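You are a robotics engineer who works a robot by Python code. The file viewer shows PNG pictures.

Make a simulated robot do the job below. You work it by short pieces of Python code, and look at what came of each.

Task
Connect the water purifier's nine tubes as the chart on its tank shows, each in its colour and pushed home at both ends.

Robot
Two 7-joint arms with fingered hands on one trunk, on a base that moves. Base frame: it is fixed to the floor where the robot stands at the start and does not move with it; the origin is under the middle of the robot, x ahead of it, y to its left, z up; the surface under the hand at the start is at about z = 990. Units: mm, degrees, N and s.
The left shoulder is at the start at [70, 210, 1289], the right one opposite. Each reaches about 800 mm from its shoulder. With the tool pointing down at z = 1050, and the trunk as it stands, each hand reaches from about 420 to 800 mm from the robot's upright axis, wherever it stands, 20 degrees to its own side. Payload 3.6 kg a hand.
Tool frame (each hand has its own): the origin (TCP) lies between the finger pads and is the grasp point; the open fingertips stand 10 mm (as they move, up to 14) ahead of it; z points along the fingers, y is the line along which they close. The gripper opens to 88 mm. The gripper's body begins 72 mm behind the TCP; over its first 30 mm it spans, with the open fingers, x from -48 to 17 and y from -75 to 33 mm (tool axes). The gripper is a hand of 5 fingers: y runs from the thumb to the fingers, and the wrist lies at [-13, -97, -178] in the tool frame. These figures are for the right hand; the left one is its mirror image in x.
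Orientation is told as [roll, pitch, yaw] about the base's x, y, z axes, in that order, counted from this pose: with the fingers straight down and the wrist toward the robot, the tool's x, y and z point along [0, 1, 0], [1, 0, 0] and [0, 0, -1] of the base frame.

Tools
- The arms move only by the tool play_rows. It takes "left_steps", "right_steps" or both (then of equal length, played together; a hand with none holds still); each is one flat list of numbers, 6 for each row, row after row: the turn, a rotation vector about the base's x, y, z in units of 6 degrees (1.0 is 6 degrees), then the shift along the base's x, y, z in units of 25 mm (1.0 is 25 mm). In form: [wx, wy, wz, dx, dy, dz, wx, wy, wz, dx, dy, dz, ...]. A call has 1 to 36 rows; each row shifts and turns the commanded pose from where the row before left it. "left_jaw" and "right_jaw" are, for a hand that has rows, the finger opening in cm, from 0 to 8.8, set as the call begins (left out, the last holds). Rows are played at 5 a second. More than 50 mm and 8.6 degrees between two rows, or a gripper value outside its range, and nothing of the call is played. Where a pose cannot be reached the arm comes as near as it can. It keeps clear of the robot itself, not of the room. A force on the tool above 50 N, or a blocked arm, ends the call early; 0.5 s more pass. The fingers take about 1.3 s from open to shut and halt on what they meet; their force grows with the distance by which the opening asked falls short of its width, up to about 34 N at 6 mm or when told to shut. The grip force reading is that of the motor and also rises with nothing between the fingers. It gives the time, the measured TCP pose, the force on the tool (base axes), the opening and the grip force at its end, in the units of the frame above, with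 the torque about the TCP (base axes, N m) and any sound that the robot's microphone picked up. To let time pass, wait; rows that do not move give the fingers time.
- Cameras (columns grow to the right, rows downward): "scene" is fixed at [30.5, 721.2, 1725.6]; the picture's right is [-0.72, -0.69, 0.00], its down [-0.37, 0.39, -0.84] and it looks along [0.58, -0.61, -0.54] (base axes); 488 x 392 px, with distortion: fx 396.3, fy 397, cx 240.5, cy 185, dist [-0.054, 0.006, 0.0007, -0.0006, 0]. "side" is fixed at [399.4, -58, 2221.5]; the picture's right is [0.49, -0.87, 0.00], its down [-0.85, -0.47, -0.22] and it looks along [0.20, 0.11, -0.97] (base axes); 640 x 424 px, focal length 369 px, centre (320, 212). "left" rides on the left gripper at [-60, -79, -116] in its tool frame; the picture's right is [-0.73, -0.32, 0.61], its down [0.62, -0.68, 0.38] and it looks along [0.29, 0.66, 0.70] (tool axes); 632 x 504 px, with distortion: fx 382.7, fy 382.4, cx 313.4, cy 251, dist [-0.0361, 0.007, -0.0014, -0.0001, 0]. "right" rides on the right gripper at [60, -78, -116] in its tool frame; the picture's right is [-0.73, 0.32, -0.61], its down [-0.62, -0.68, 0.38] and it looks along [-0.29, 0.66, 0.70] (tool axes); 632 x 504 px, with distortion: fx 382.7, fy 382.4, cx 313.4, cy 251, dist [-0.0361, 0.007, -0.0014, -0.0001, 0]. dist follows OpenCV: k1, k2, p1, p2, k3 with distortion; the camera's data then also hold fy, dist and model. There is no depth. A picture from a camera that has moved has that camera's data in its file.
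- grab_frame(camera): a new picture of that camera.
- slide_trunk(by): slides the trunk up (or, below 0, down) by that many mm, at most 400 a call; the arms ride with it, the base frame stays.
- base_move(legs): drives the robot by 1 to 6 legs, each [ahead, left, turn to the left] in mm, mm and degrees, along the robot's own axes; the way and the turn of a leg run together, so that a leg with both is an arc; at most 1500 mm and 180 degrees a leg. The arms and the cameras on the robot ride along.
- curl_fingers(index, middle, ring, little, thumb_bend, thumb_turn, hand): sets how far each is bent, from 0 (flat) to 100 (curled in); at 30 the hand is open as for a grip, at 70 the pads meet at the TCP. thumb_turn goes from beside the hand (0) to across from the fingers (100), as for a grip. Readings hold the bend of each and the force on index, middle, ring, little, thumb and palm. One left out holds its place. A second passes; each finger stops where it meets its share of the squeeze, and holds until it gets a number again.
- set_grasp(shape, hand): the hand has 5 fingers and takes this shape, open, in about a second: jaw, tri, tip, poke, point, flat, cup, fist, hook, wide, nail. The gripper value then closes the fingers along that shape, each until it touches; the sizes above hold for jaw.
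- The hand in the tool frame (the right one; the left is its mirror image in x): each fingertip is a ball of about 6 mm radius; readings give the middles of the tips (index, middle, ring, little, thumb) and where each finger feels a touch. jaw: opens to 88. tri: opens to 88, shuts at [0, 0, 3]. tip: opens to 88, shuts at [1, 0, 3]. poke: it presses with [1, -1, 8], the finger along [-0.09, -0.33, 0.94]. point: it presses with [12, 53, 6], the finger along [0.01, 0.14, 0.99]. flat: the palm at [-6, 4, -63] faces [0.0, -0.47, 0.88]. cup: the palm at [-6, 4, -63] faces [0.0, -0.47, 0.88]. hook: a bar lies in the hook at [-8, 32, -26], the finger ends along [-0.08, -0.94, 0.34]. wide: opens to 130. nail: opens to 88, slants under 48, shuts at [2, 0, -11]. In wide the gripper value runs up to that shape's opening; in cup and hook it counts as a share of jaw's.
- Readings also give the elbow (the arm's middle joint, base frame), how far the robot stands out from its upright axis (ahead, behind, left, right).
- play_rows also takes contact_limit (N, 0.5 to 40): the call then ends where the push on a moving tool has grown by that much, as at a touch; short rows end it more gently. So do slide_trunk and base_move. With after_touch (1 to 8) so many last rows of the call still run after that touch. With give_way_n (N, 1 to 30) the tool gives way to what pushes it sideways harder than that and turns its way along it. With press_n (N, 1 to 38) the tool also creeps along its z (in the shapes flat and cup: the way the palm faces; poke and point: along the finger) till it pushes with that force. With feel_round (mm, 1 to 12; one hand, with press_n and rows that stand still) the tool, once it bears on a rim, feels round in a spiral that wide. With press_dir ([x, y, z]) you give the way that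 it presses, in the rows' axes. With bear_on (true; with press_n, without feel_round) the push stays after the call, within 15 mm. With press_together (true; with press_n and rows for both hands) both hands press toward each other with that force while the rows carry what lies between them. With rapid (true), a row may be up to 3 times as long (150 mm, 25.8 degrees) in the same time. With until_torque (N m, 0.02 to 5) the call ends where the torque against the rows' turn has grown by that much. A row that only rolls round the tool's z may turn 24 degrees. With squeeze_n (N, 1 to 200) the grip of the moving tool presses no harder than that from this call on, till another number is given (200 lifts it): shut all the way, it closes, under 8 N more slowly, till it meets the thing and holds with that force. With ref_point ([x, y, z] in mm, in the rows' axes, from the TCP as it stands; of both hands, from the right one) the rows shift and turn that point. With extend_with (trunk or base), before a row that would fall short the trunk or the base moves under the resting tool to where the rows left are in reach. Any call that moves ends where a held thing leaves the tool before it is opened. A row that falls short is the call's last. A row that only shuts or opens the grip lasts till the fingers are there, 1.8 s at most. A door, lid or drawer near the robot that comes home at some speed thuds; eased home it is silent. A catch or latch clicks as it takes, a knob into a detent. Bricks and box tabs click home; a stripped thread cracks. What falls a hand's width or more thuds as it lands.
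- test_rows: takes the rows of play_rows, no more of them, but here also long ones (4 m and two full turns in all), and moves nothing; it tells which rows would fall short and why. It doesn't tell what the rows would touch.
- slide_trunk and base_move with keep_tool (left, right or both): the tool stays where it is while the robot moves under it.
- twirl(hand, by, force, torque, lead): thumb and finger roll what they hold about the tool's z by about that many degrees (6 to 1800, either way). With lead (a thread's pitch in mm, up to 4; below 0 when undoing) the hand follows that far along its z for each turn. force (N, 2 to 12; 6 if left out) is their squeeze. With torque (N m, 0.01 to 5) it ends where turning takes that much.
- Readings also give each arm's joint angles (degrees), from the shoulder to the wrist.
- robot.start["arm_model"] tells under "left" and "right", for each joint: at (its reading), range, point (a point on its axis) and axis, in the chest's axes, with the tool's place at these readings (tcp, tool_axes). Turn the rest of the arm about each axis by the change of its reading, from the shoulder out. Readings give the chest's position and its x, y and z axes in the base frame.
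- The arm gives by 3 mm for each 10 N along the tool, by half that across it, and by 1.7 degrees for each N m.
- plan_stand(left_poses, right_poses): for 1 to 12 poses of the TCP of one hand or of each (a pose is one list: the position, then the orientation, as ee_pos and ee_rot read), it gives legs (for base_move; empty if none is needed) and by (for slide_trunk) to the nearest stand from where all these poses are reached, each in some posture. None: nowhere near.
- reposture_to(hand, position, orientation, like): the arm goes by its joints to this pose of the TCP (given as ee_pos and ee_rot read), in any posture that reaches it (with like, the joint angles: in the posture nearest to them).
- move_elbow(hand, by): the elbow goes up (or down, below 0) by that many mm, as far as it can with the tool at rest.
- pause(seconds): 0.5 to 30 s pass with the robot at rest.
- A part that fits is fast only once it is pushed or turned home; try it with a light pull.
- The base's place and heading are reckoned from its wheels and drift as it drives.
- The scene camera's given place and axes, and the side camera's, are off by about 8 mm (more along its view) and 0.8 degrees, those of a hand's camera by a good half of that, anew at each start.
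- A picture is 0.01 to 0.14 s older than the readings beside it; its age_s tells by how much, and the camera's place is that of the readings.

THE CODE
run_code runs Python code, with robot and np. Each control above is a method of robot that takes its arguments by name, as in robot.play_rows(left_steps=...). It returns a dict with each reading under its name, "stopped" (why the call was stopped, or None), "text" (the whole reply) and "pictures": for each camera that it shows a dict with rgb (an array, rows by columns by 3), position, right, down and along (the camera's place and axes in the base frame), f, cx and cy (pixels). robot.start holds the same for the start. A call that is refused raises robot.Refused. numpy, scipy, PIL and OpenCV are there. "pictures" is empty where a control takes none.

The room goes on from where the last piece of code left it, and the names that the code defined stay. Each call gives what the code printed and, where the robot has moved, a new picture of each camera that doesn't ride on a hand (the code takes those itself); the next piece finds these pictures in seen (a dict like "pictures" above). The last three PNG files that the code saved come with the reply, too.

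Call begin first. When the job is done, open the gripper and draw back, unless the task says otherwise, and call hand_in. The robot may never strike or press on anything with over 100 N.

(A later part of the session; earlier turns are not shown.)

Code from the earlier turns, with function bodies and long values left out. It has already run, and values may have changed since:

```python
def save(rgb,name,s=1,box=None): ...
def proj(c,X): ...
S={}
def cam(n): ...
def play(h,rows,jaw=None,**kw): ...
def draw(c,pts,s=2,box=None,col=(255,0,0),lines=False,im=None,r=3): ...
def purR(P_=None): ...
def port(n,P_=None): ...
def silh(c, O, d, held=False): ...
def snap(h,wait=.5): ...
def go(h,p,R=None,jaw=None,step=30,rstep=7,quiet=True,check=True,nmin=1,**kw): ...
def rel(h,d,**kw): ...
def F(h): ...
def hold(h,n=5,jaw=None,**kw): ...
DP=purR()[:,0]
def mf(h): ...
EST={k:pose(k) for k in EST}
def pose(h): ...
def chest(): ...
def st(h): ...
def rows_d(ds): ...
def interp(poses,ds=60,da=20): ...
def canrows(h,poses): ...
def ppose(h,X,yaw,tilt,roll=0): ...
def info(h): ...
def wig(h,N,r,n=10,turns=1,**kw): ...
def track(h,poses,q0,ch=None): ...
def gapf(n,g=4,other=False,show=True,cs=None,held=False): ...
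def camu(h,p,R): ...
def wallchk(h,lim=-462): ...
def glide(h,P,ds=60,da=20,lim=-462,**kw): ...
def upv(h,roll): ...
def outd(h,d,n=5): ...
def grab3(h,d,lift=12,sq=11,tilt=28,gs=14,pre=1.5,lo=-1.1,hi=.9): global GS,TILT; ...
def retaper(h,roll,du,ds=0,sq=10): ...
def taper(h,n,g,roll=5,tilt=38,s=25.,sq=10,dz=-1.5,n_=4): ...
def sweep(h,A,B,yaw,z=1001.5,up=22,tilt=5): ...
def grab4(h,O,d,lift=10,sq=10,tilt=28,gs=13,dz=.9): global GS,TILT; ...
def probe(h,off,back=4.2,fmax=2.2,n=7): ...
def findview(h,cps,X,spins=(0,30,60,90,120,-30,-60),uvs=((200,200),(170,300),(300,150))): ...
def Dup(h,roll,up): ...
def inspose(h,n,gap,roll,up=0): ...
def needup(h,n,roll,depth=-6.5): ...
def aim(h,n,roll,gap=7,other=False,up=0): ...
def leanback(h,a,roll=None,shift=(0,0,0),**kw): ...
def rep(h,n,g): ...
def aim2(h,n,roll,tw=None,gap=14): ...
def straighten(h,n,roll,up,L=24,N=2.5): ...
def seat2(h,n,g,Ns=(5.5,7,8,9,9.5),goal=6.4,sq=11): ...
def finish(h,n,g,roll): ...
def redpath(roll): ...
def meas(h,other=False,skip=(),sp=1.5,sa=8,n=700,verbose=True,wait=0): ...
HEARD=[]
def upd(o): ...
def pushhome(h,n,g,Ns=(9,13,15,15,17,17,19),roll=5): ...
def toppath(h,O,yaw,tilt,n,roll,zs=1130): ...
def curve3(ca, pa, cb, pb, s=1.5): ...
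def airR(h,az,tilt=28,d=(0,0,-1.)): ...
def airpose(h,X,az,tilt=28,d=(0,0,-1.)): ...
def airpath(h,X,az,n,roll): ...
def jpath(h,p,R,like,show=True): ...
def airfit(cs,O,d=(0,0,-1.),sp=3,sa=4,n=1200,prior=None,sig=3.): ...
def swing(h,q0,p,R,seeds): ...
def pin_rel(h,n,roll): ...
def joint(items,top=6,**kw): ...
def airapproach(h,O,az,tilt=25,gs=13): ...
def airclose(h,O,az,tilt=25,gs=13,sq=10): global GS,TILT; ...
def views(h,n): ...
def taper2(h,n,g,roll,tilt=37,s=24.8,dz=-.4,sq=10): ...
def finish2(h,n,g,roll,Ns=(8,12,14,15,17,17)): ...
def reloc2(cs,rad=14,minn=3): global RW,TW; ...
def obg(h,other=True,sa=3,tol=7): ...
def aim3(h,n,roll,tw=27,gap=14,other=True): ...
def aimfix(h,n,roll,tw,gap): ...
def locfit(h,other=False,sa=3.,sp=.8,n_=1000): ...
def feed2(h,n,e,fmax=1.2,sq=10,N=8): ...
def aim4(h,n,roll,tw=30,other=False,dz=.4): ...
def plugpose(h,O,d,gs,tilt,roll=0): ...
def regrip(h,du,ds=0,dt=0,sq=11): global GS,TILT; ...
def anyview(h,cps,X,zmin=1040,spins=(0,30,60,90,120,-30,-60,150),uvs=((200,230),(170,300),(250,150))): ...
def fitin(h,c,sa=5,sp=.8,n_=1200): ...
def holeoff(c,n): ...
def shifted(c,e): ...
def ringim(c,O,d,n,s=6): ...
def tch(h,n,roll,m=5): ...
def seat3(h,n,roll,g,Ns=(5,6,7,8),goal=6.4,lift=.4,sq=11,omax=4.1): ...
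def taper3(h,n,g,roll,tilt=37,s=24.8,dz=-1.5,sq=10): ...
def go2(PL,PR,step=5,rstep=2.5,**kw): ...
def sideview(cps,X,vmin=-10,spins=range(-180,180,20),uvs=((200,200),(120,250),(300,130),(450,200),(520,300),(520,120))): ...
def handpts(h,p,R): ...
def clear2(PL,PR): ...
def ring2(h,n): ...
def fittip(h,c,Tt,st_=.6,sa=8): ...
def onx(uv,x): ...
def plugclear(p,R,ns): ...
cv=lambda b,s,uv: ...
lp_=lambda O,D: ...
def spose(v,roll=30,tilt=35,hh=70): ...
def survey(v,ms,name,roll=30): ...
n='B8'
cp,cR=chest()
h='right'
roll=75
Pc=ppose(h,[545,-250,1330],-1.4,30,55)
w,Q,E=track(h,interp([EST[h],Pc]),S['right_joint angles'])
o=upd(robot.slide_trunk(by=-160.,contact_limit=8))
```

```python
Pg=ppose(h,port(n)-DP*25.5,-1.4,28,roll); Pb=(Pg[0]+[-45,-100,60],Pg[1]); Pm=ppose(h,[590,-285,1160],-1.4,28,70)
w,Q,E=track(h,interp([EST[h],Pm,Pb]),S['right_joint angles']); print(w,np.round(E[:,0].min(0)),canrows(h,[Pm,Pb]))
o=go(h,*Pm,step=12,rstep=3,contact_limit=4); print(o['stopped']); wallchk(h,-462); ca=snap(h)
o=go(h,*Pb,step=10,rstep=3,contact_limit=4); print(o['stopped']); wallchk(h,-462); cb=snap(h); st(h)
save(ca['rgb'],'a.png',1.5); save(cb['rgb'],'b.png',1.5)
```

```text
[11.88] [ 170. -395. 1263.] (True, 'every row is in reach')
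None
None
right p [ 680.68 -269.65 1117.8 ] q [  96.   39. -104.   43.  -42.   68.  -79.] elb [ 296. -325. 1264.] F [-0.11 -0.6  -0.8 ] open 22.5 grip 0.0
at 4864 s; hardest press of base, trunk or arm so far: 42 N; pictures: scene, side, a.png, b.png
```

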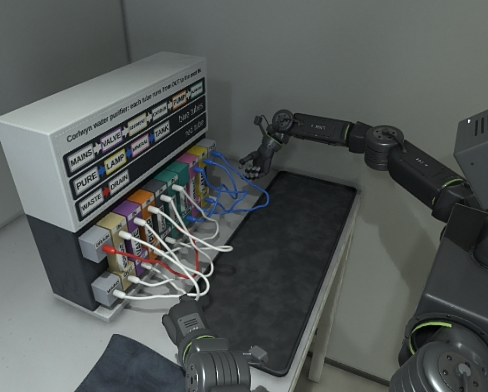

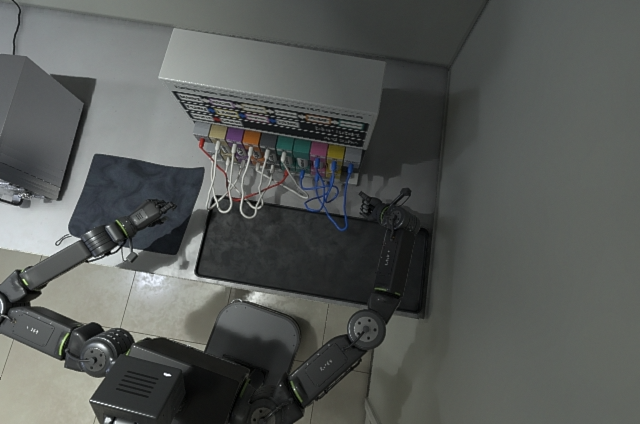

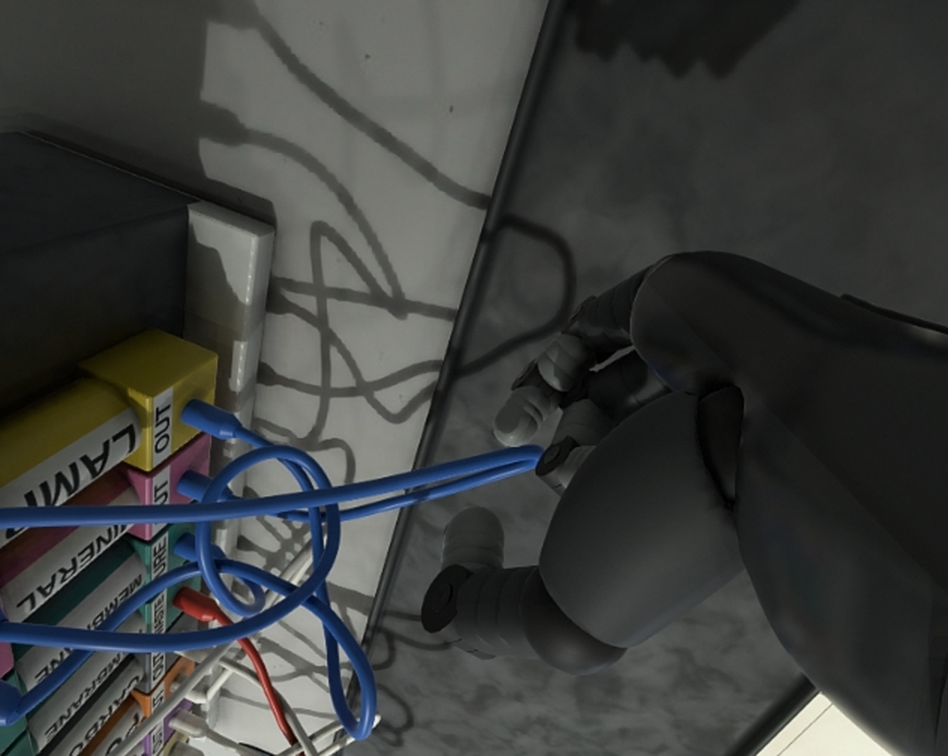

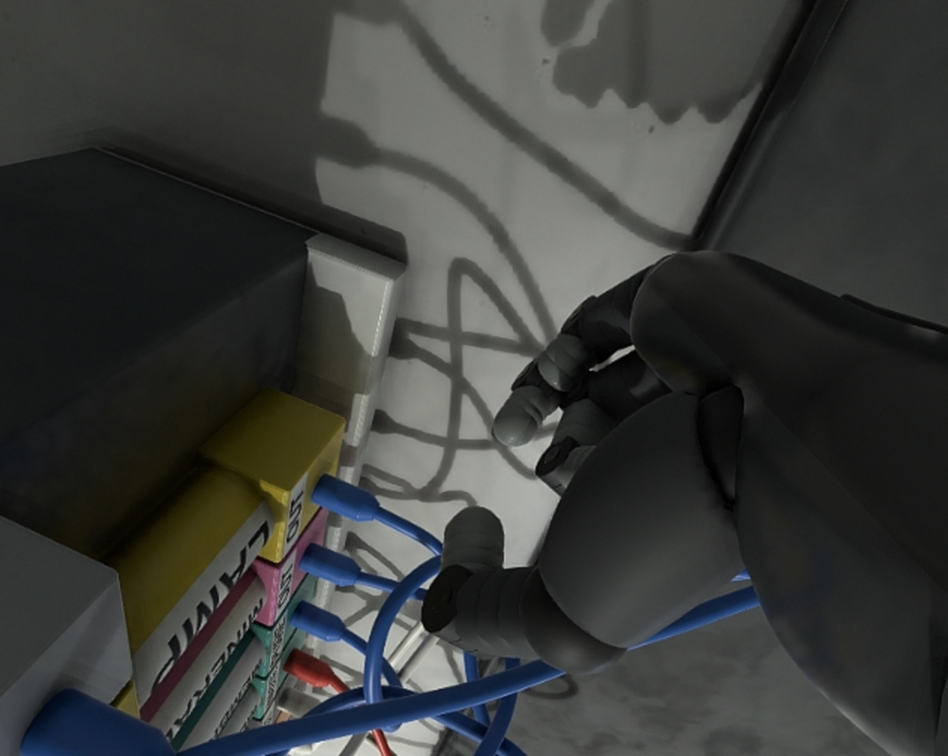

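```python
U=upv(h,roll); Y=np.cross(U,DP)
P1=(Pg[0]+[-15,-65,14],Pg[1]); P2=(Pg[0]-DP*4+U*28,Pg[1]); print(canrows(h,[P1,P2,Pg]))
o=go(h,*P1,step=8,contact_limit=3); print(o['stopped']); wallchk(h,-462)
o=go(h,*P2,step=5,contact_limit=3); print(o['stopped'],np.round(mf(h),1)); hold(h,3)
for m in ('B8','B7','B6'): print(m,end=''); gapf(m,0.,show=(m=='B8'))
c=snap(h,0); save(np.clip(np.asarray(c['rgb'])*1.4,0,255).astype(np.uint8),'b.png',2.4,(60,100,500,504)); st(h)
```

```text
(True, 'every row is in reach')
None
None [-0.2  0.1  0.3]
B8   gap 0.1 [-2.1  1.4] sc 1.97 s 29.1 ff 0.0 0.0
B7   gap -0.2 [1.5 0.5] sc 2.03 s 29.4 ff 0.0 0.0
B6   gap -0.2 [ 1.4 -1.8] sc 2.01 s 29.3 ff 0.0 0.0
right p [ 721.  -194.9 1064.4] q [  90.   27. -103.   36.  -42.   62.  -78.] elb [ 333. -276. 1236.] F [-1.1   0.49  0.2 ] open 22.5 grip 0.0
at 4871 s; hardest press of base, trunk or arm so far: 42 N; pictures: scene, side, b.png
```

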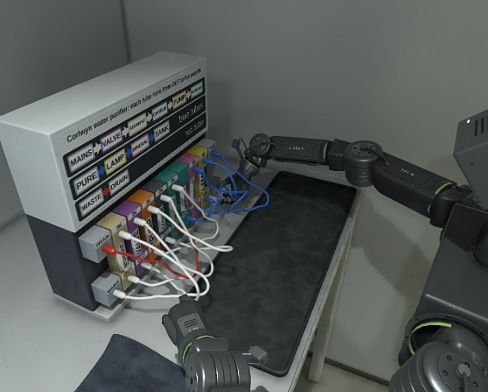

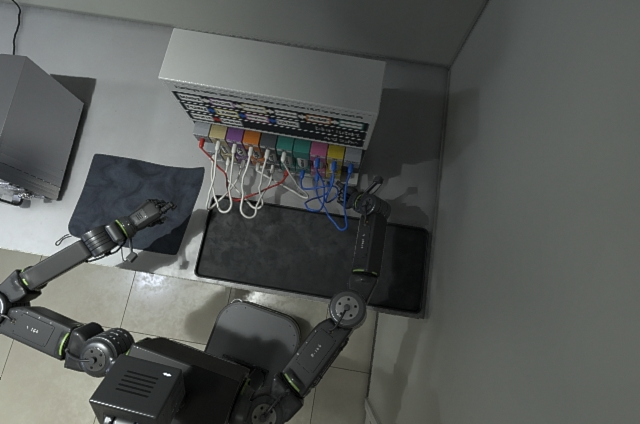

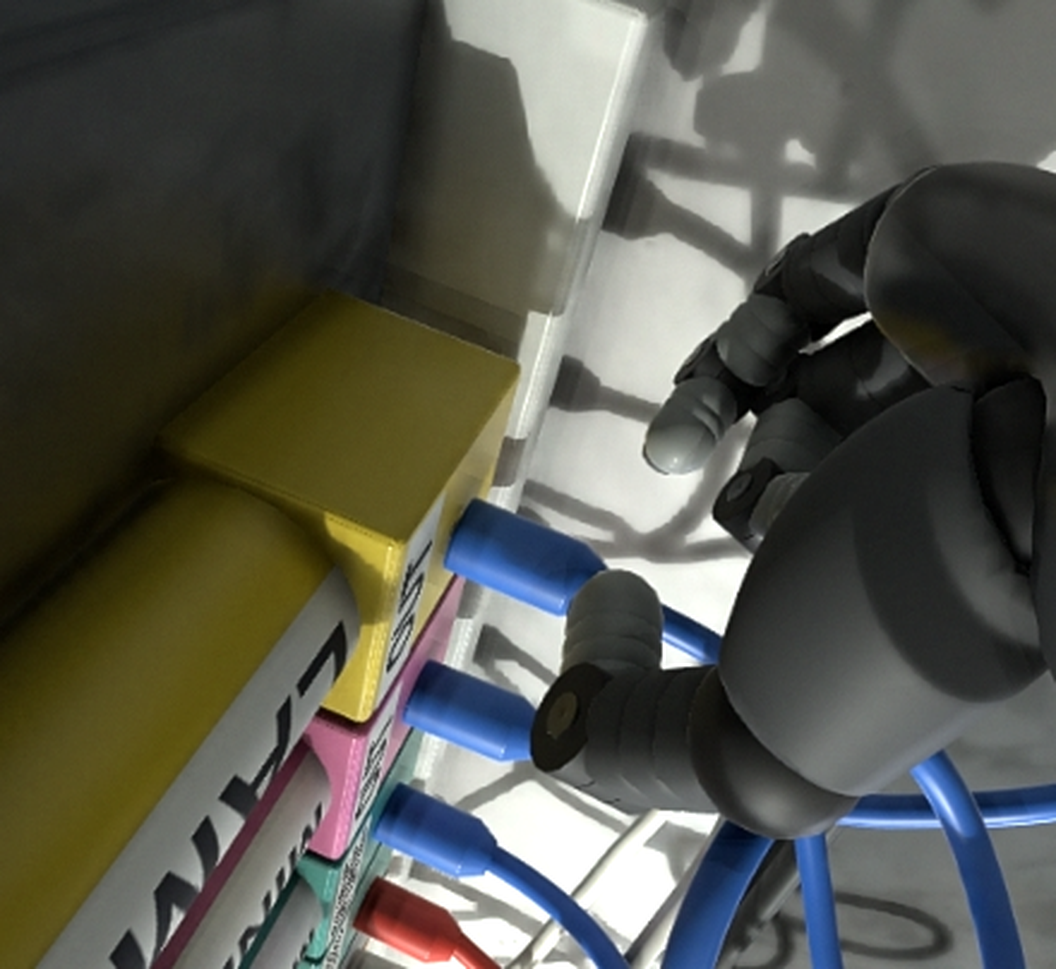

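```python
a=[]
for m in ('B8','B7'):
    O_=port(m); u=np.round(proj(c,O_-DP*12)[0]).astype(int); box=(u[0]-45,u[1]-35,u[0]+45,u[1]+35)
    im=draw(c,silh(c,O_,DP)[0],8,box,(255,0,255),r=1); a.append(np.clip(im*1.5,0,255).astype(np.uint8))
save(np.hstack(a),'a.png')
for k in range(2):
    for m in ('B8','B7'): print(m,end=''); gapf(m,1.,show=False)
```

```text
B8   gap 0.1 [-2.  1.] sc 1.99 s 29.1 ff 0.0 0.0
B7   gap -0.2 [1.9 0.1] sc 2.04 s 29.3 ff 0.0 0.0
B8   gap 0.1 [-2.2  1.4] sc 1.98 s 29.1 ff 0.0 0.0
B7   gap -0.2 [1.2 0.5] sc 2.05 s 29.4 ff 0.0 0.0
at 4871 s; hardest press of base, trunk or arm so far: 42 N; pictures: a.png
```

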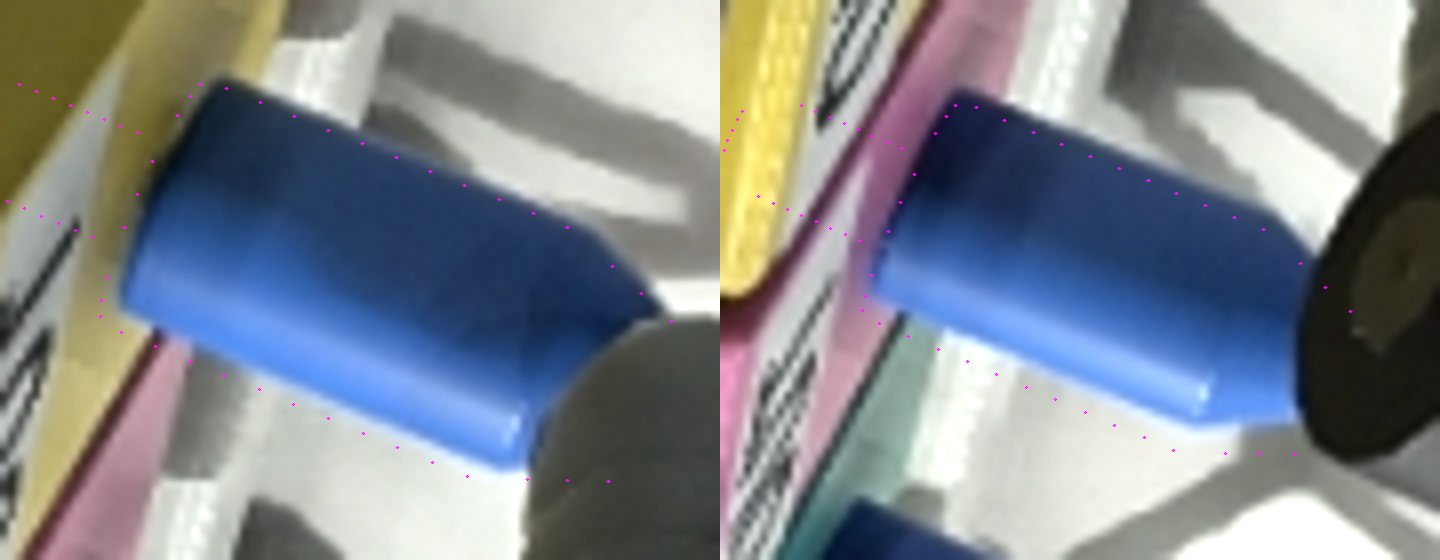

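```python
n='B8'; g=gapf(n,.5,show=False)
o=go(h,Pg[0]-DP*3+U*9-Y*.6,Pg[1],step=3,contact_limit=3); print(o['stopped'],np.round(mf(h),1)); hold(h,2); g=gapf(n,g)
F0,t,b=taper3(h,n,g,roll,tilt=28,dz=-1.2); info(h)
c=snap(h,0); save(np.clip(np.asarray(c['rgb'])*1.4,0,255).astype(np.uint8),'a.png',2,(120,150,480,504))
```

```text
gap 0.1 [-2.   1.2] sc 1.96 s 29.1 ff 0.0 0.0
None [-0.4 -0.  -0. ]
   gap 0.2 [-0.6  0.8] sc 1.96 s 27.3 ff 0.0 0.0
   touch [-22.2   0.7   0.9] w 13.0 balls [-25.2   0.8   1.2] F [-3.5 -0.2 -0.4] op 6.0
   off 0.10000000000000009 [11.4, 0.0, 0.0, 0.0, 7.9] [-3.7  0.5 -0.1]
   bend [74.0, 100.0] [50.0, 100.0] I [3.5, 7.8, -10.0] M [-7.4, -2.1, -49.8] T [1.4, -11.5, -11.7] ff [11.4, 0.0, 7.9] touch [[6.6, 4.5, -9.6], [4.9, -7.8, -10.3]]
at 4882 s; hardest press of base, trunk or arm so far: 42 N; pictures: scene, side, a.png
```

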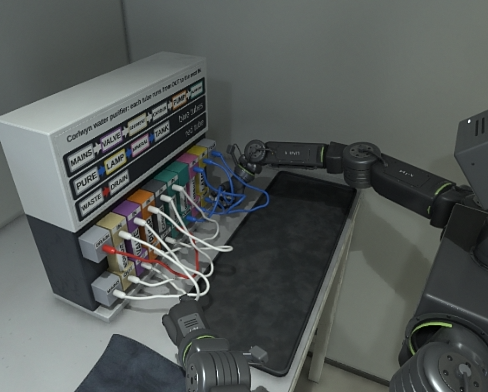

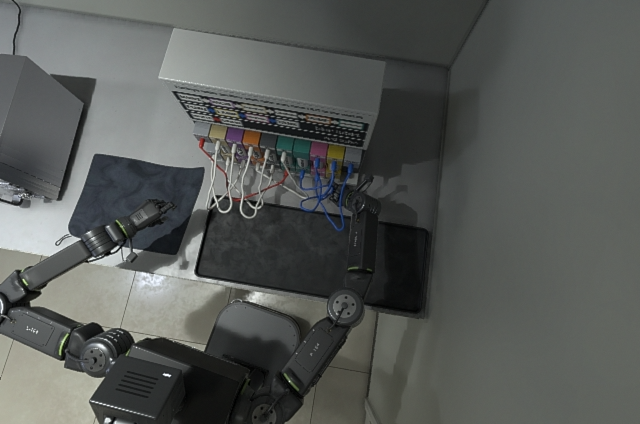

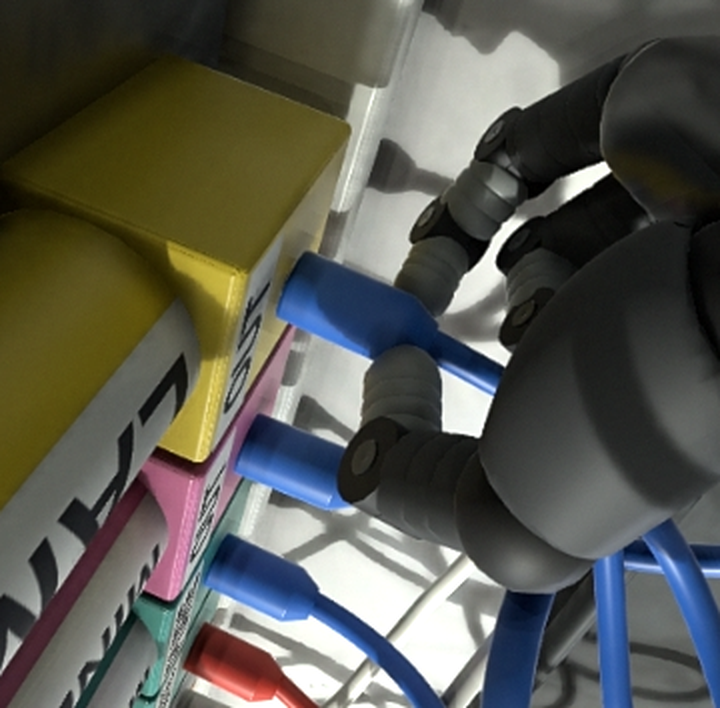

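```python
k0=len(HEARD)
for N in (8,12):
    o=wig(h,N,.8,squeeze_n=12); g=gapf(n,0.,held=True)
print(HEARD[k0:],camu(h,*EST[h]))
f=max(0,-(mf(h)-F0)@DP); play(h,rows_d([-DP*f*.3/3]*3)+[[0]*6]*2); print(np.round(mf(h),1)); hold(h,5,jaw=2.2,squeeze_n=20); EST[h]=pose(h)
o=go(h,*P2,step=4,contact_limit=3); print(o['stopped']); hold(h,2)
for m in ('B8','B7','B6'): print(m,end=''); gapf(m,0.,show=False)
c=snap(h,0); a=[]
for m in ('B8','B7'):
    O_=port(m); u=np.round(proj(c,O_-DP*12)[0]).astype(int); box=(u[0]-45,u[1]-35,u[0]+45,u[1]+35)
    im=draw(c,silh(c,O_,DP)[0],8,box,(255,0,255),r=1); a.append(np.clip(im*1.5,0,255).astype(np.uint8))
save(np.hstack(a),'a.png')
o=go(h,*P1,step=6,contact_limit=3); print(o['stopped'],np.round(mf(h),1)); c=snap(h); save(c['rgb'],'b.png',1.5)
```

```text
wig adv 1.9 F [-7.3 -0.   0.2] []
   gap 0.2 [-0.4  0.2] sc 1.93 s 22.7 ff 14.2 11.6
   wig adv 0.8 F [-11.2   0.5   0. ] []
   gap -0.2 [ 1.2 -0.5] sc 1.93 s 21.5 ff 15.5 12.2
[] -20.21518529640712
[-5.8  0.3 -0.4]
None
B8   gap -0.7 [ 3.  -3.7] sc 1.87 s 29.4 ff 0.0 0.0
B7   gap -0.5 [ 3.9 -1.7] sc 2.00 s 29.1 ff 0.0 0.0
B6   gap -0.5 [ 4.  -2.5] sc 1.95 s 29.1 ff 0.0 0.0
None [-0.  -0.6 -0.4]
at 4897 s; hardest press of base, trunk or arm so far: 42 N; pictures: scene, side, a.png, b.png
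```

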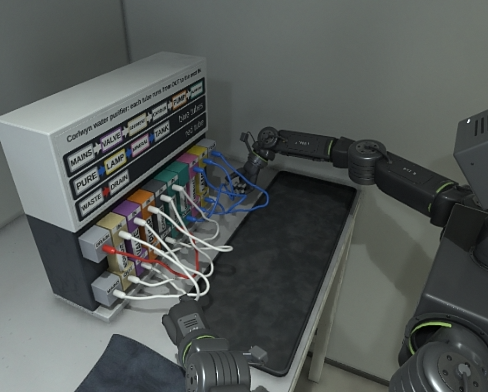

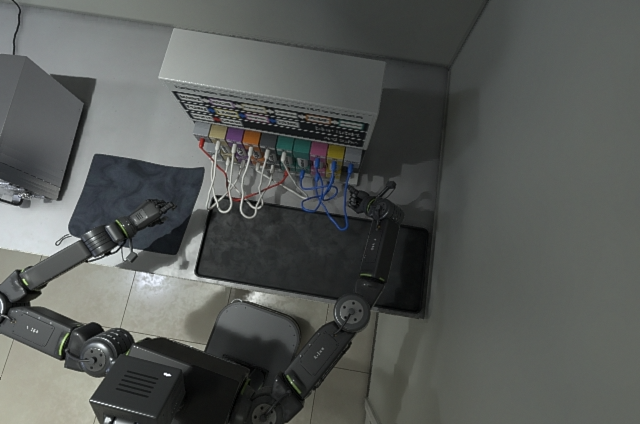

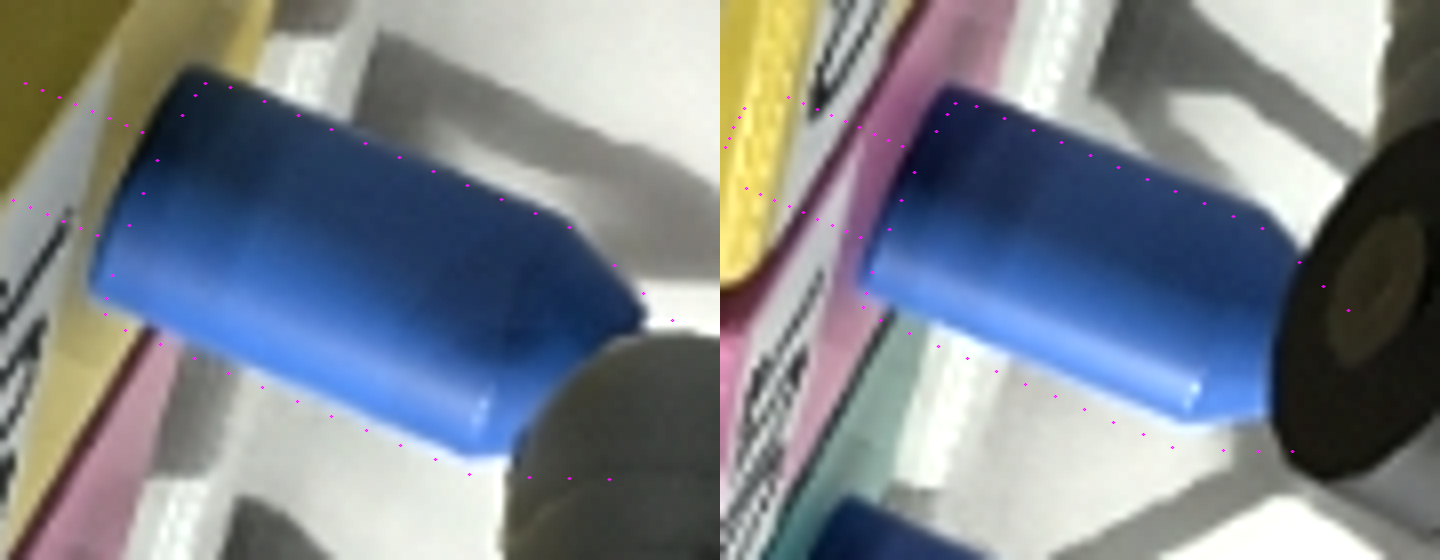

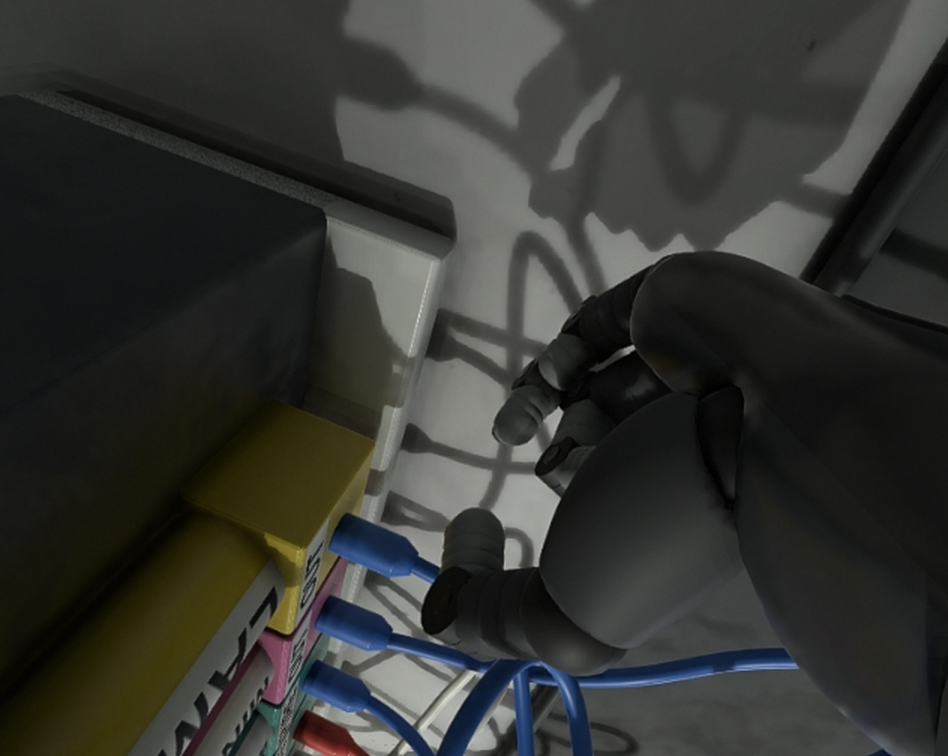

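```python
o=go(h,*Pb,step=8,contact_limit=3); print(o['stopped']); wallchk(h,-462)
o=go(h,*Pm,step=12,rstep=3,contact_limit=3); print(o['stopped']); wallchk(h,-462)
o=go(h,*ppose(h,[545,-250,1175],-1.4,30,55),step=12,rstep=3,contact_limit=4); print(o['stopped']); wallchk(h,-462)
o=upd(robot.slide_trunk(by=160.)); print(o['stopped'])
for k in EST: EST[k]=pose(k)
st('right'); st('left')
def spose(v,roll=30,tilt=35,hh=60): return ppose('right',port('T5')-DP*55+purR()[:,1]*(v+30)+[0,0,hh],-1.4,tilt,roll)
c=survey(-150,['T7','T8','T9','B6','B7','B8','B5','T5'],'a.png',roll=30)
```

```text
None
None
None
None
right p [ 548.76 -243.53 1327.9 ] q [ 121.   64. -114.  100.  -74.   65.  -43.] elb [ 166. -395. 1473.] F [-0.58 -0.43 -0.5 ] open 22.6 grip 0.1
left p [ 531.4   278.71 1295.4 ] q [ 100.   95.  -99.  135. -109.   26. -160.] elb [ 198.  605. 1402.] F [ 0.09 -0.03  0.2 ] open 29.8 grip 0.0
v -150 None
T7   gap -0.1 [-0.2  0. ] sc 1.89 s 55.7 ff 0.0 0.1
T8   gap -0.0 [ 0.  -1.4] sc 1.89 s 55.6 ff 0.0 0.1
T9   gap -0.1 [-1.3 -0.2] sc 1.79 s 55.7 ff 0.0 0.1
B6   gap -0.0 [-0.4 -1.7] sc 2.12 s 55.7 ff 0.0 0.1
B7   gap 0.6 [0.3 1.4] sc 1.57 s 55.0 ff 0.0 0.1
B8   gap -0.1 [-0.2 -0.2] sc 2.13 s 55.7 ff 0.0 0.1
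B5   gap -0.0 [-2.  -0.4] sc 2.11 s 55.6 ff 0.0 0.1
T5   gap 1.8 [ 0.3 -1.9] sc 0.82 s 53.9 ff 0.0 0.1
at 4921 s; hardest press of base, trunk or arm so far: 42 N; pictures: scene, side, a.png
```

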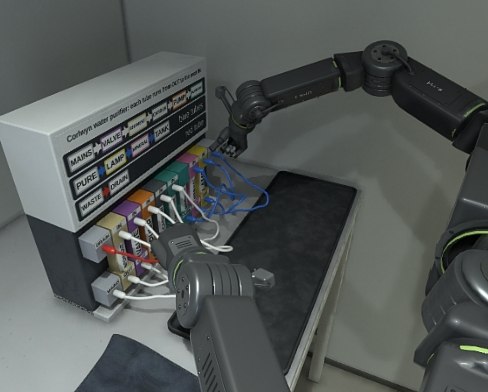

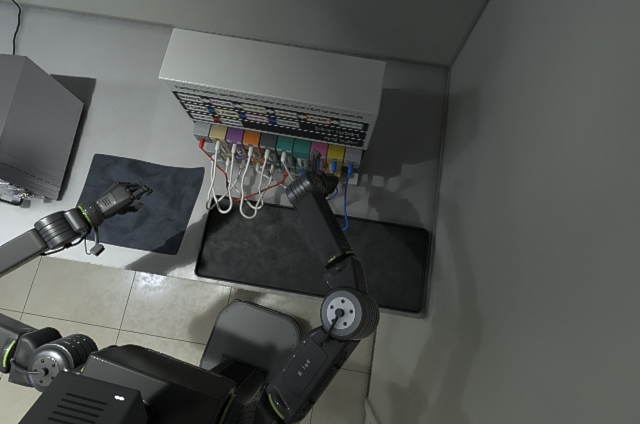

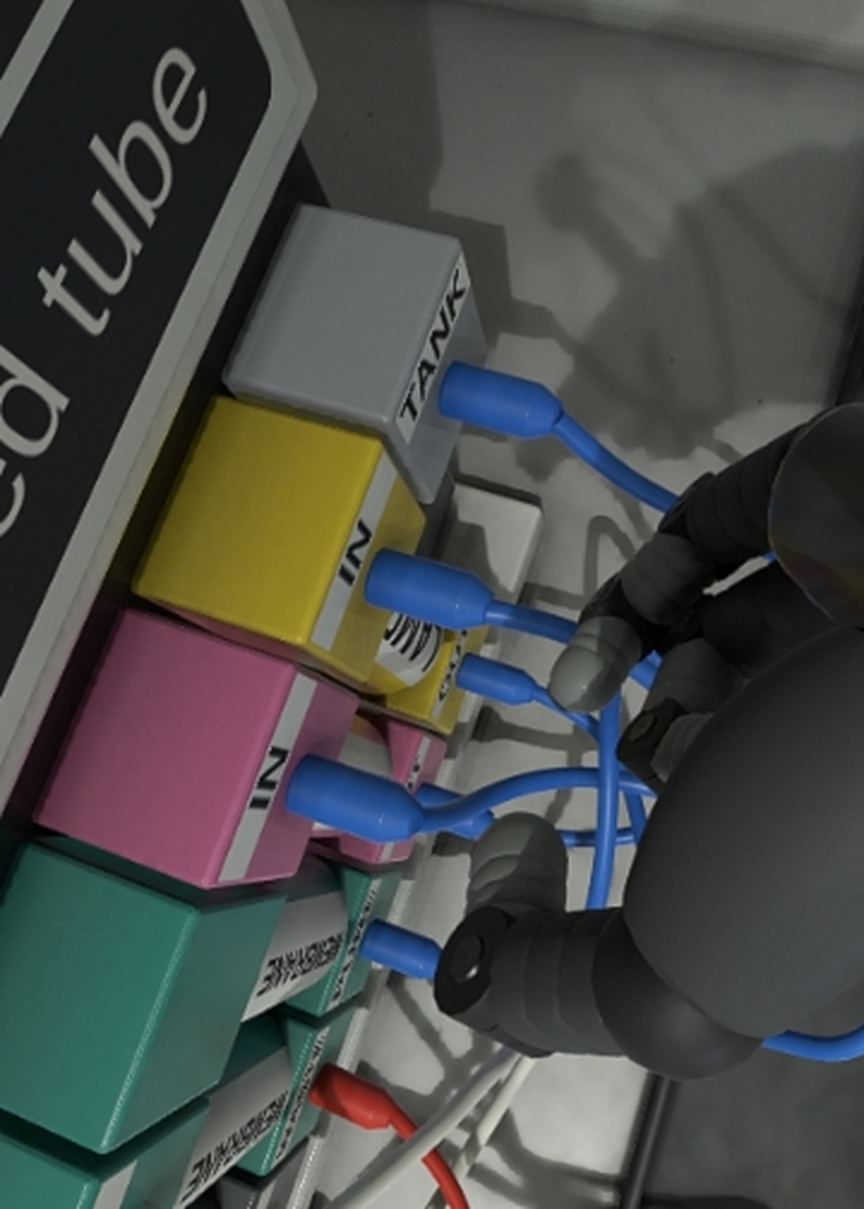

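```python
P=ppose('right',[500,-200,1290],-1.4,35,50); print(canrows('right',[P]))
o=rel('right',[-40,0,30],step=12,contact_limit=4); print(o['stopped'])
glide('right',[P])
hold('right',7,jaw=8.0,squeeze_n=200); hold('left',7,jaw=8.0,squeeze_n=200)
k0=len(HEARD); upd(robot.pause(seconds=4)); print(HEARD[k0:]); st('right'); st('left')
cl=snap('left',0); cr=snap('right',0); save(cl['rgb'],'a.png',2); save(cr['rgb'],'b.png',1.5)
s_=cam('side'); s0=robot.start['pictures']['side']['rgb']; save(np.vstack([np.asarray(s0),np.asarray(s_['rgb'])]),'c.png',1.4)
```

```text
(True, 'every row is in reach')
None
[]
right p [ 505.65 -194.95 1284.9 ] q [ 125.   66. -122.  121.  -93.   60.  -18.] elb [ 147. -402. 1474.] F [-0.03 -0.09  0.1 ] open 78.4 grip 0.1
left p [ 531.9   280.12 1297.1 ] q [ 100.   95.  -99.  135. -108.   26. -160.] elb [ 198.  607. 1399.] F [-0.7  -0.18 -0.6 ] open 78.7 grip 0.0
at 4938 s; hardest press of base, trunk or arm so far: 42 N; pictures: scene, side, a.png, b.png, c.png
```

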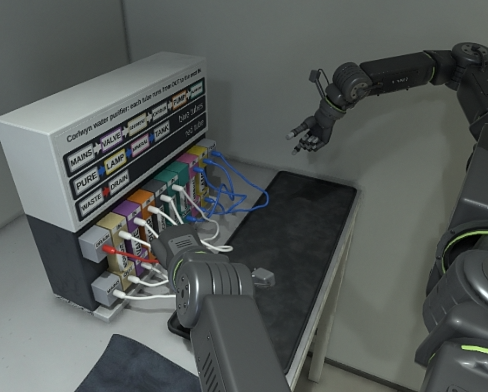

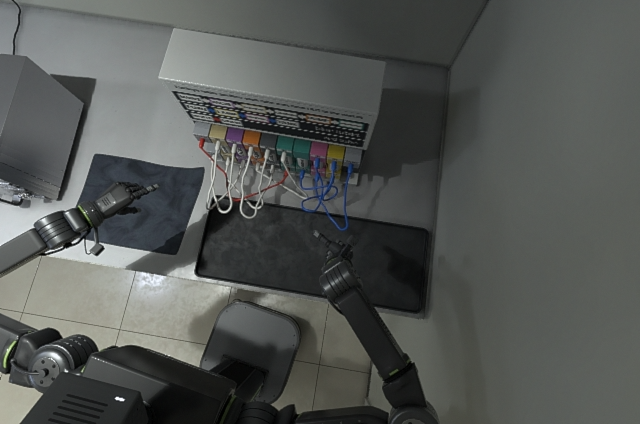

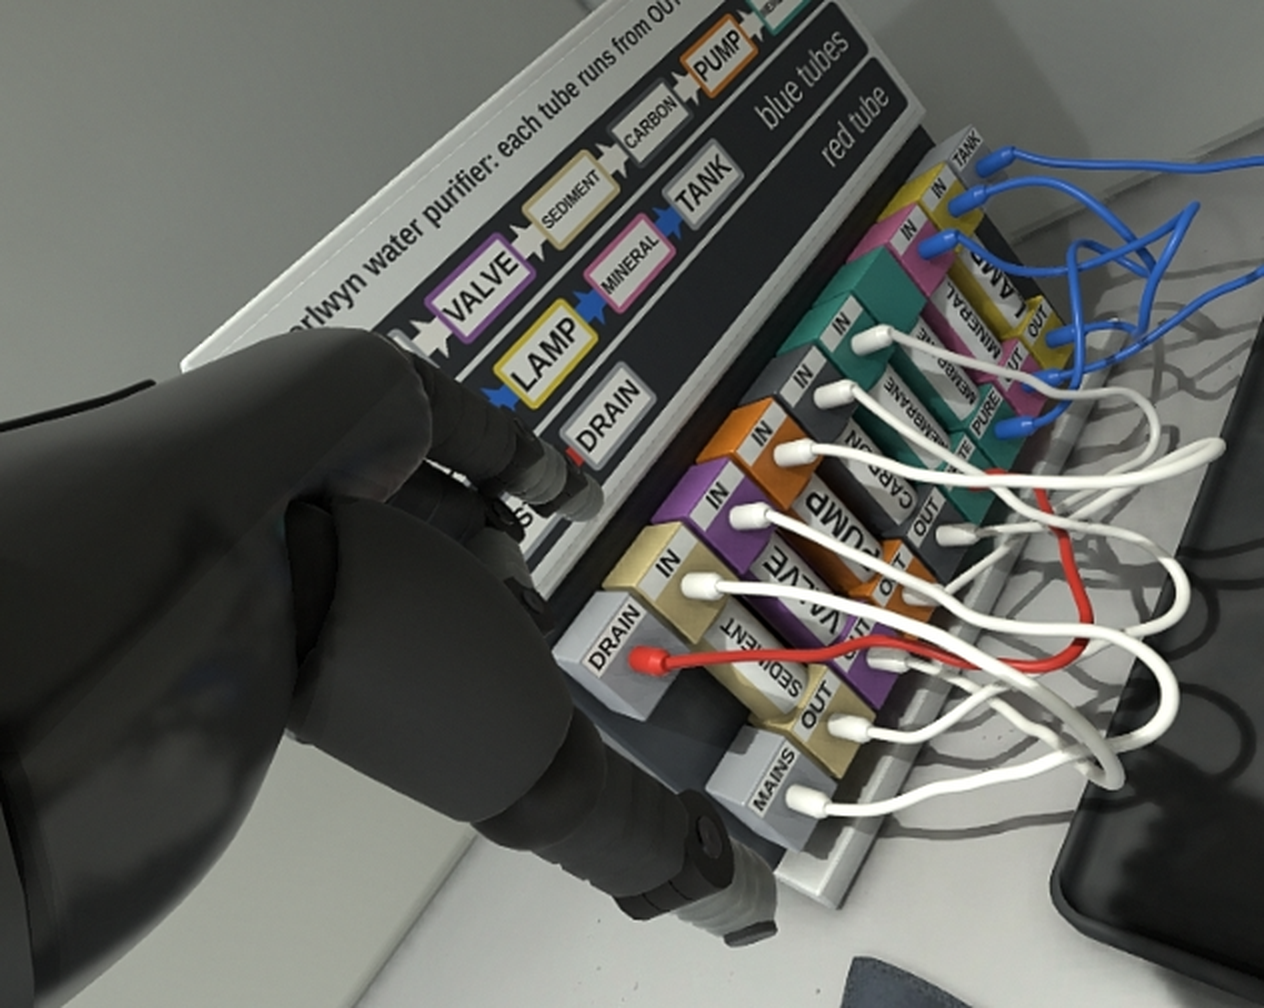

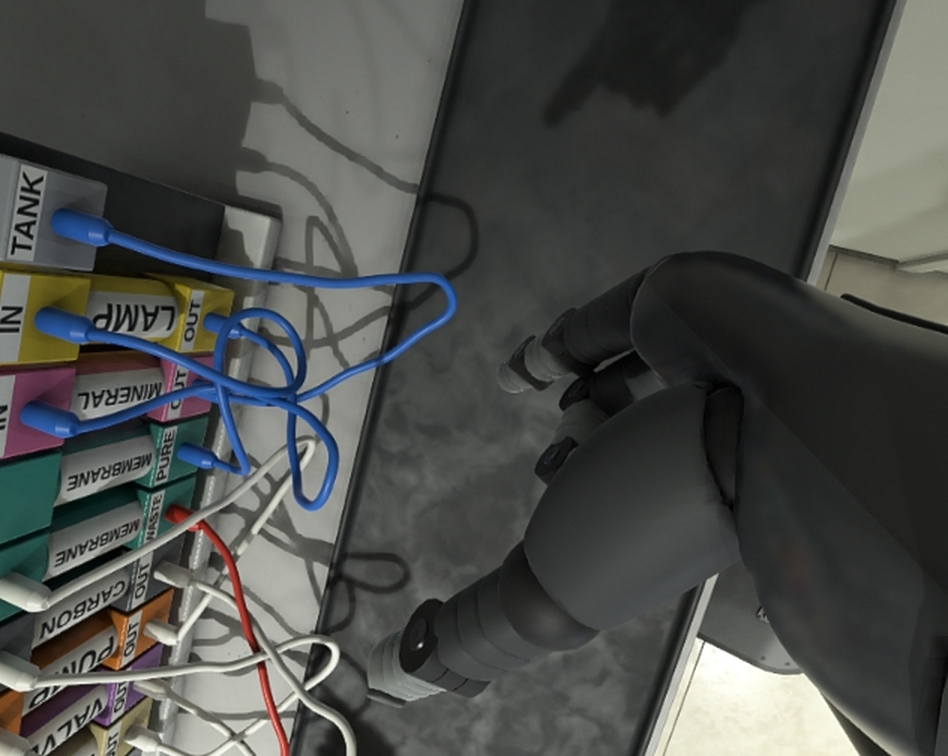

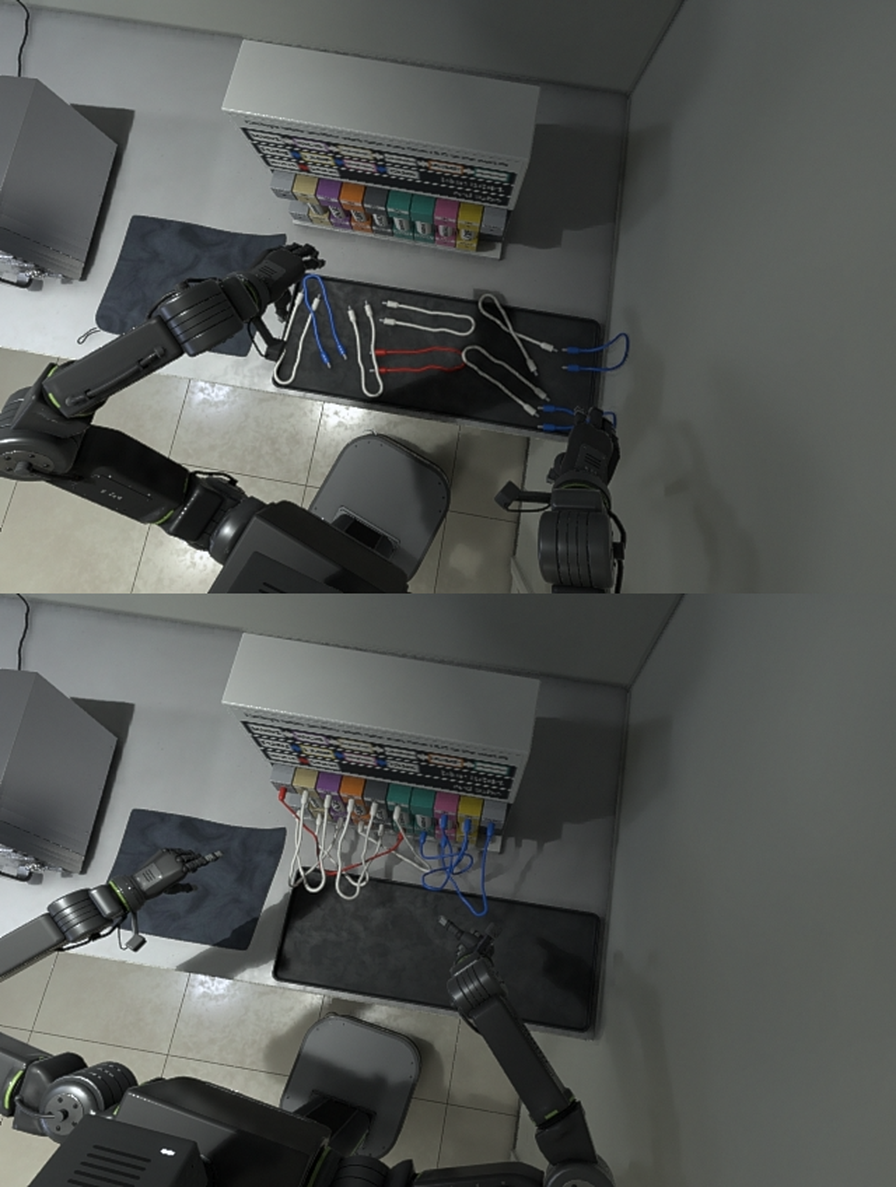

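Request:
hand_in()

```text
Handed in.
```

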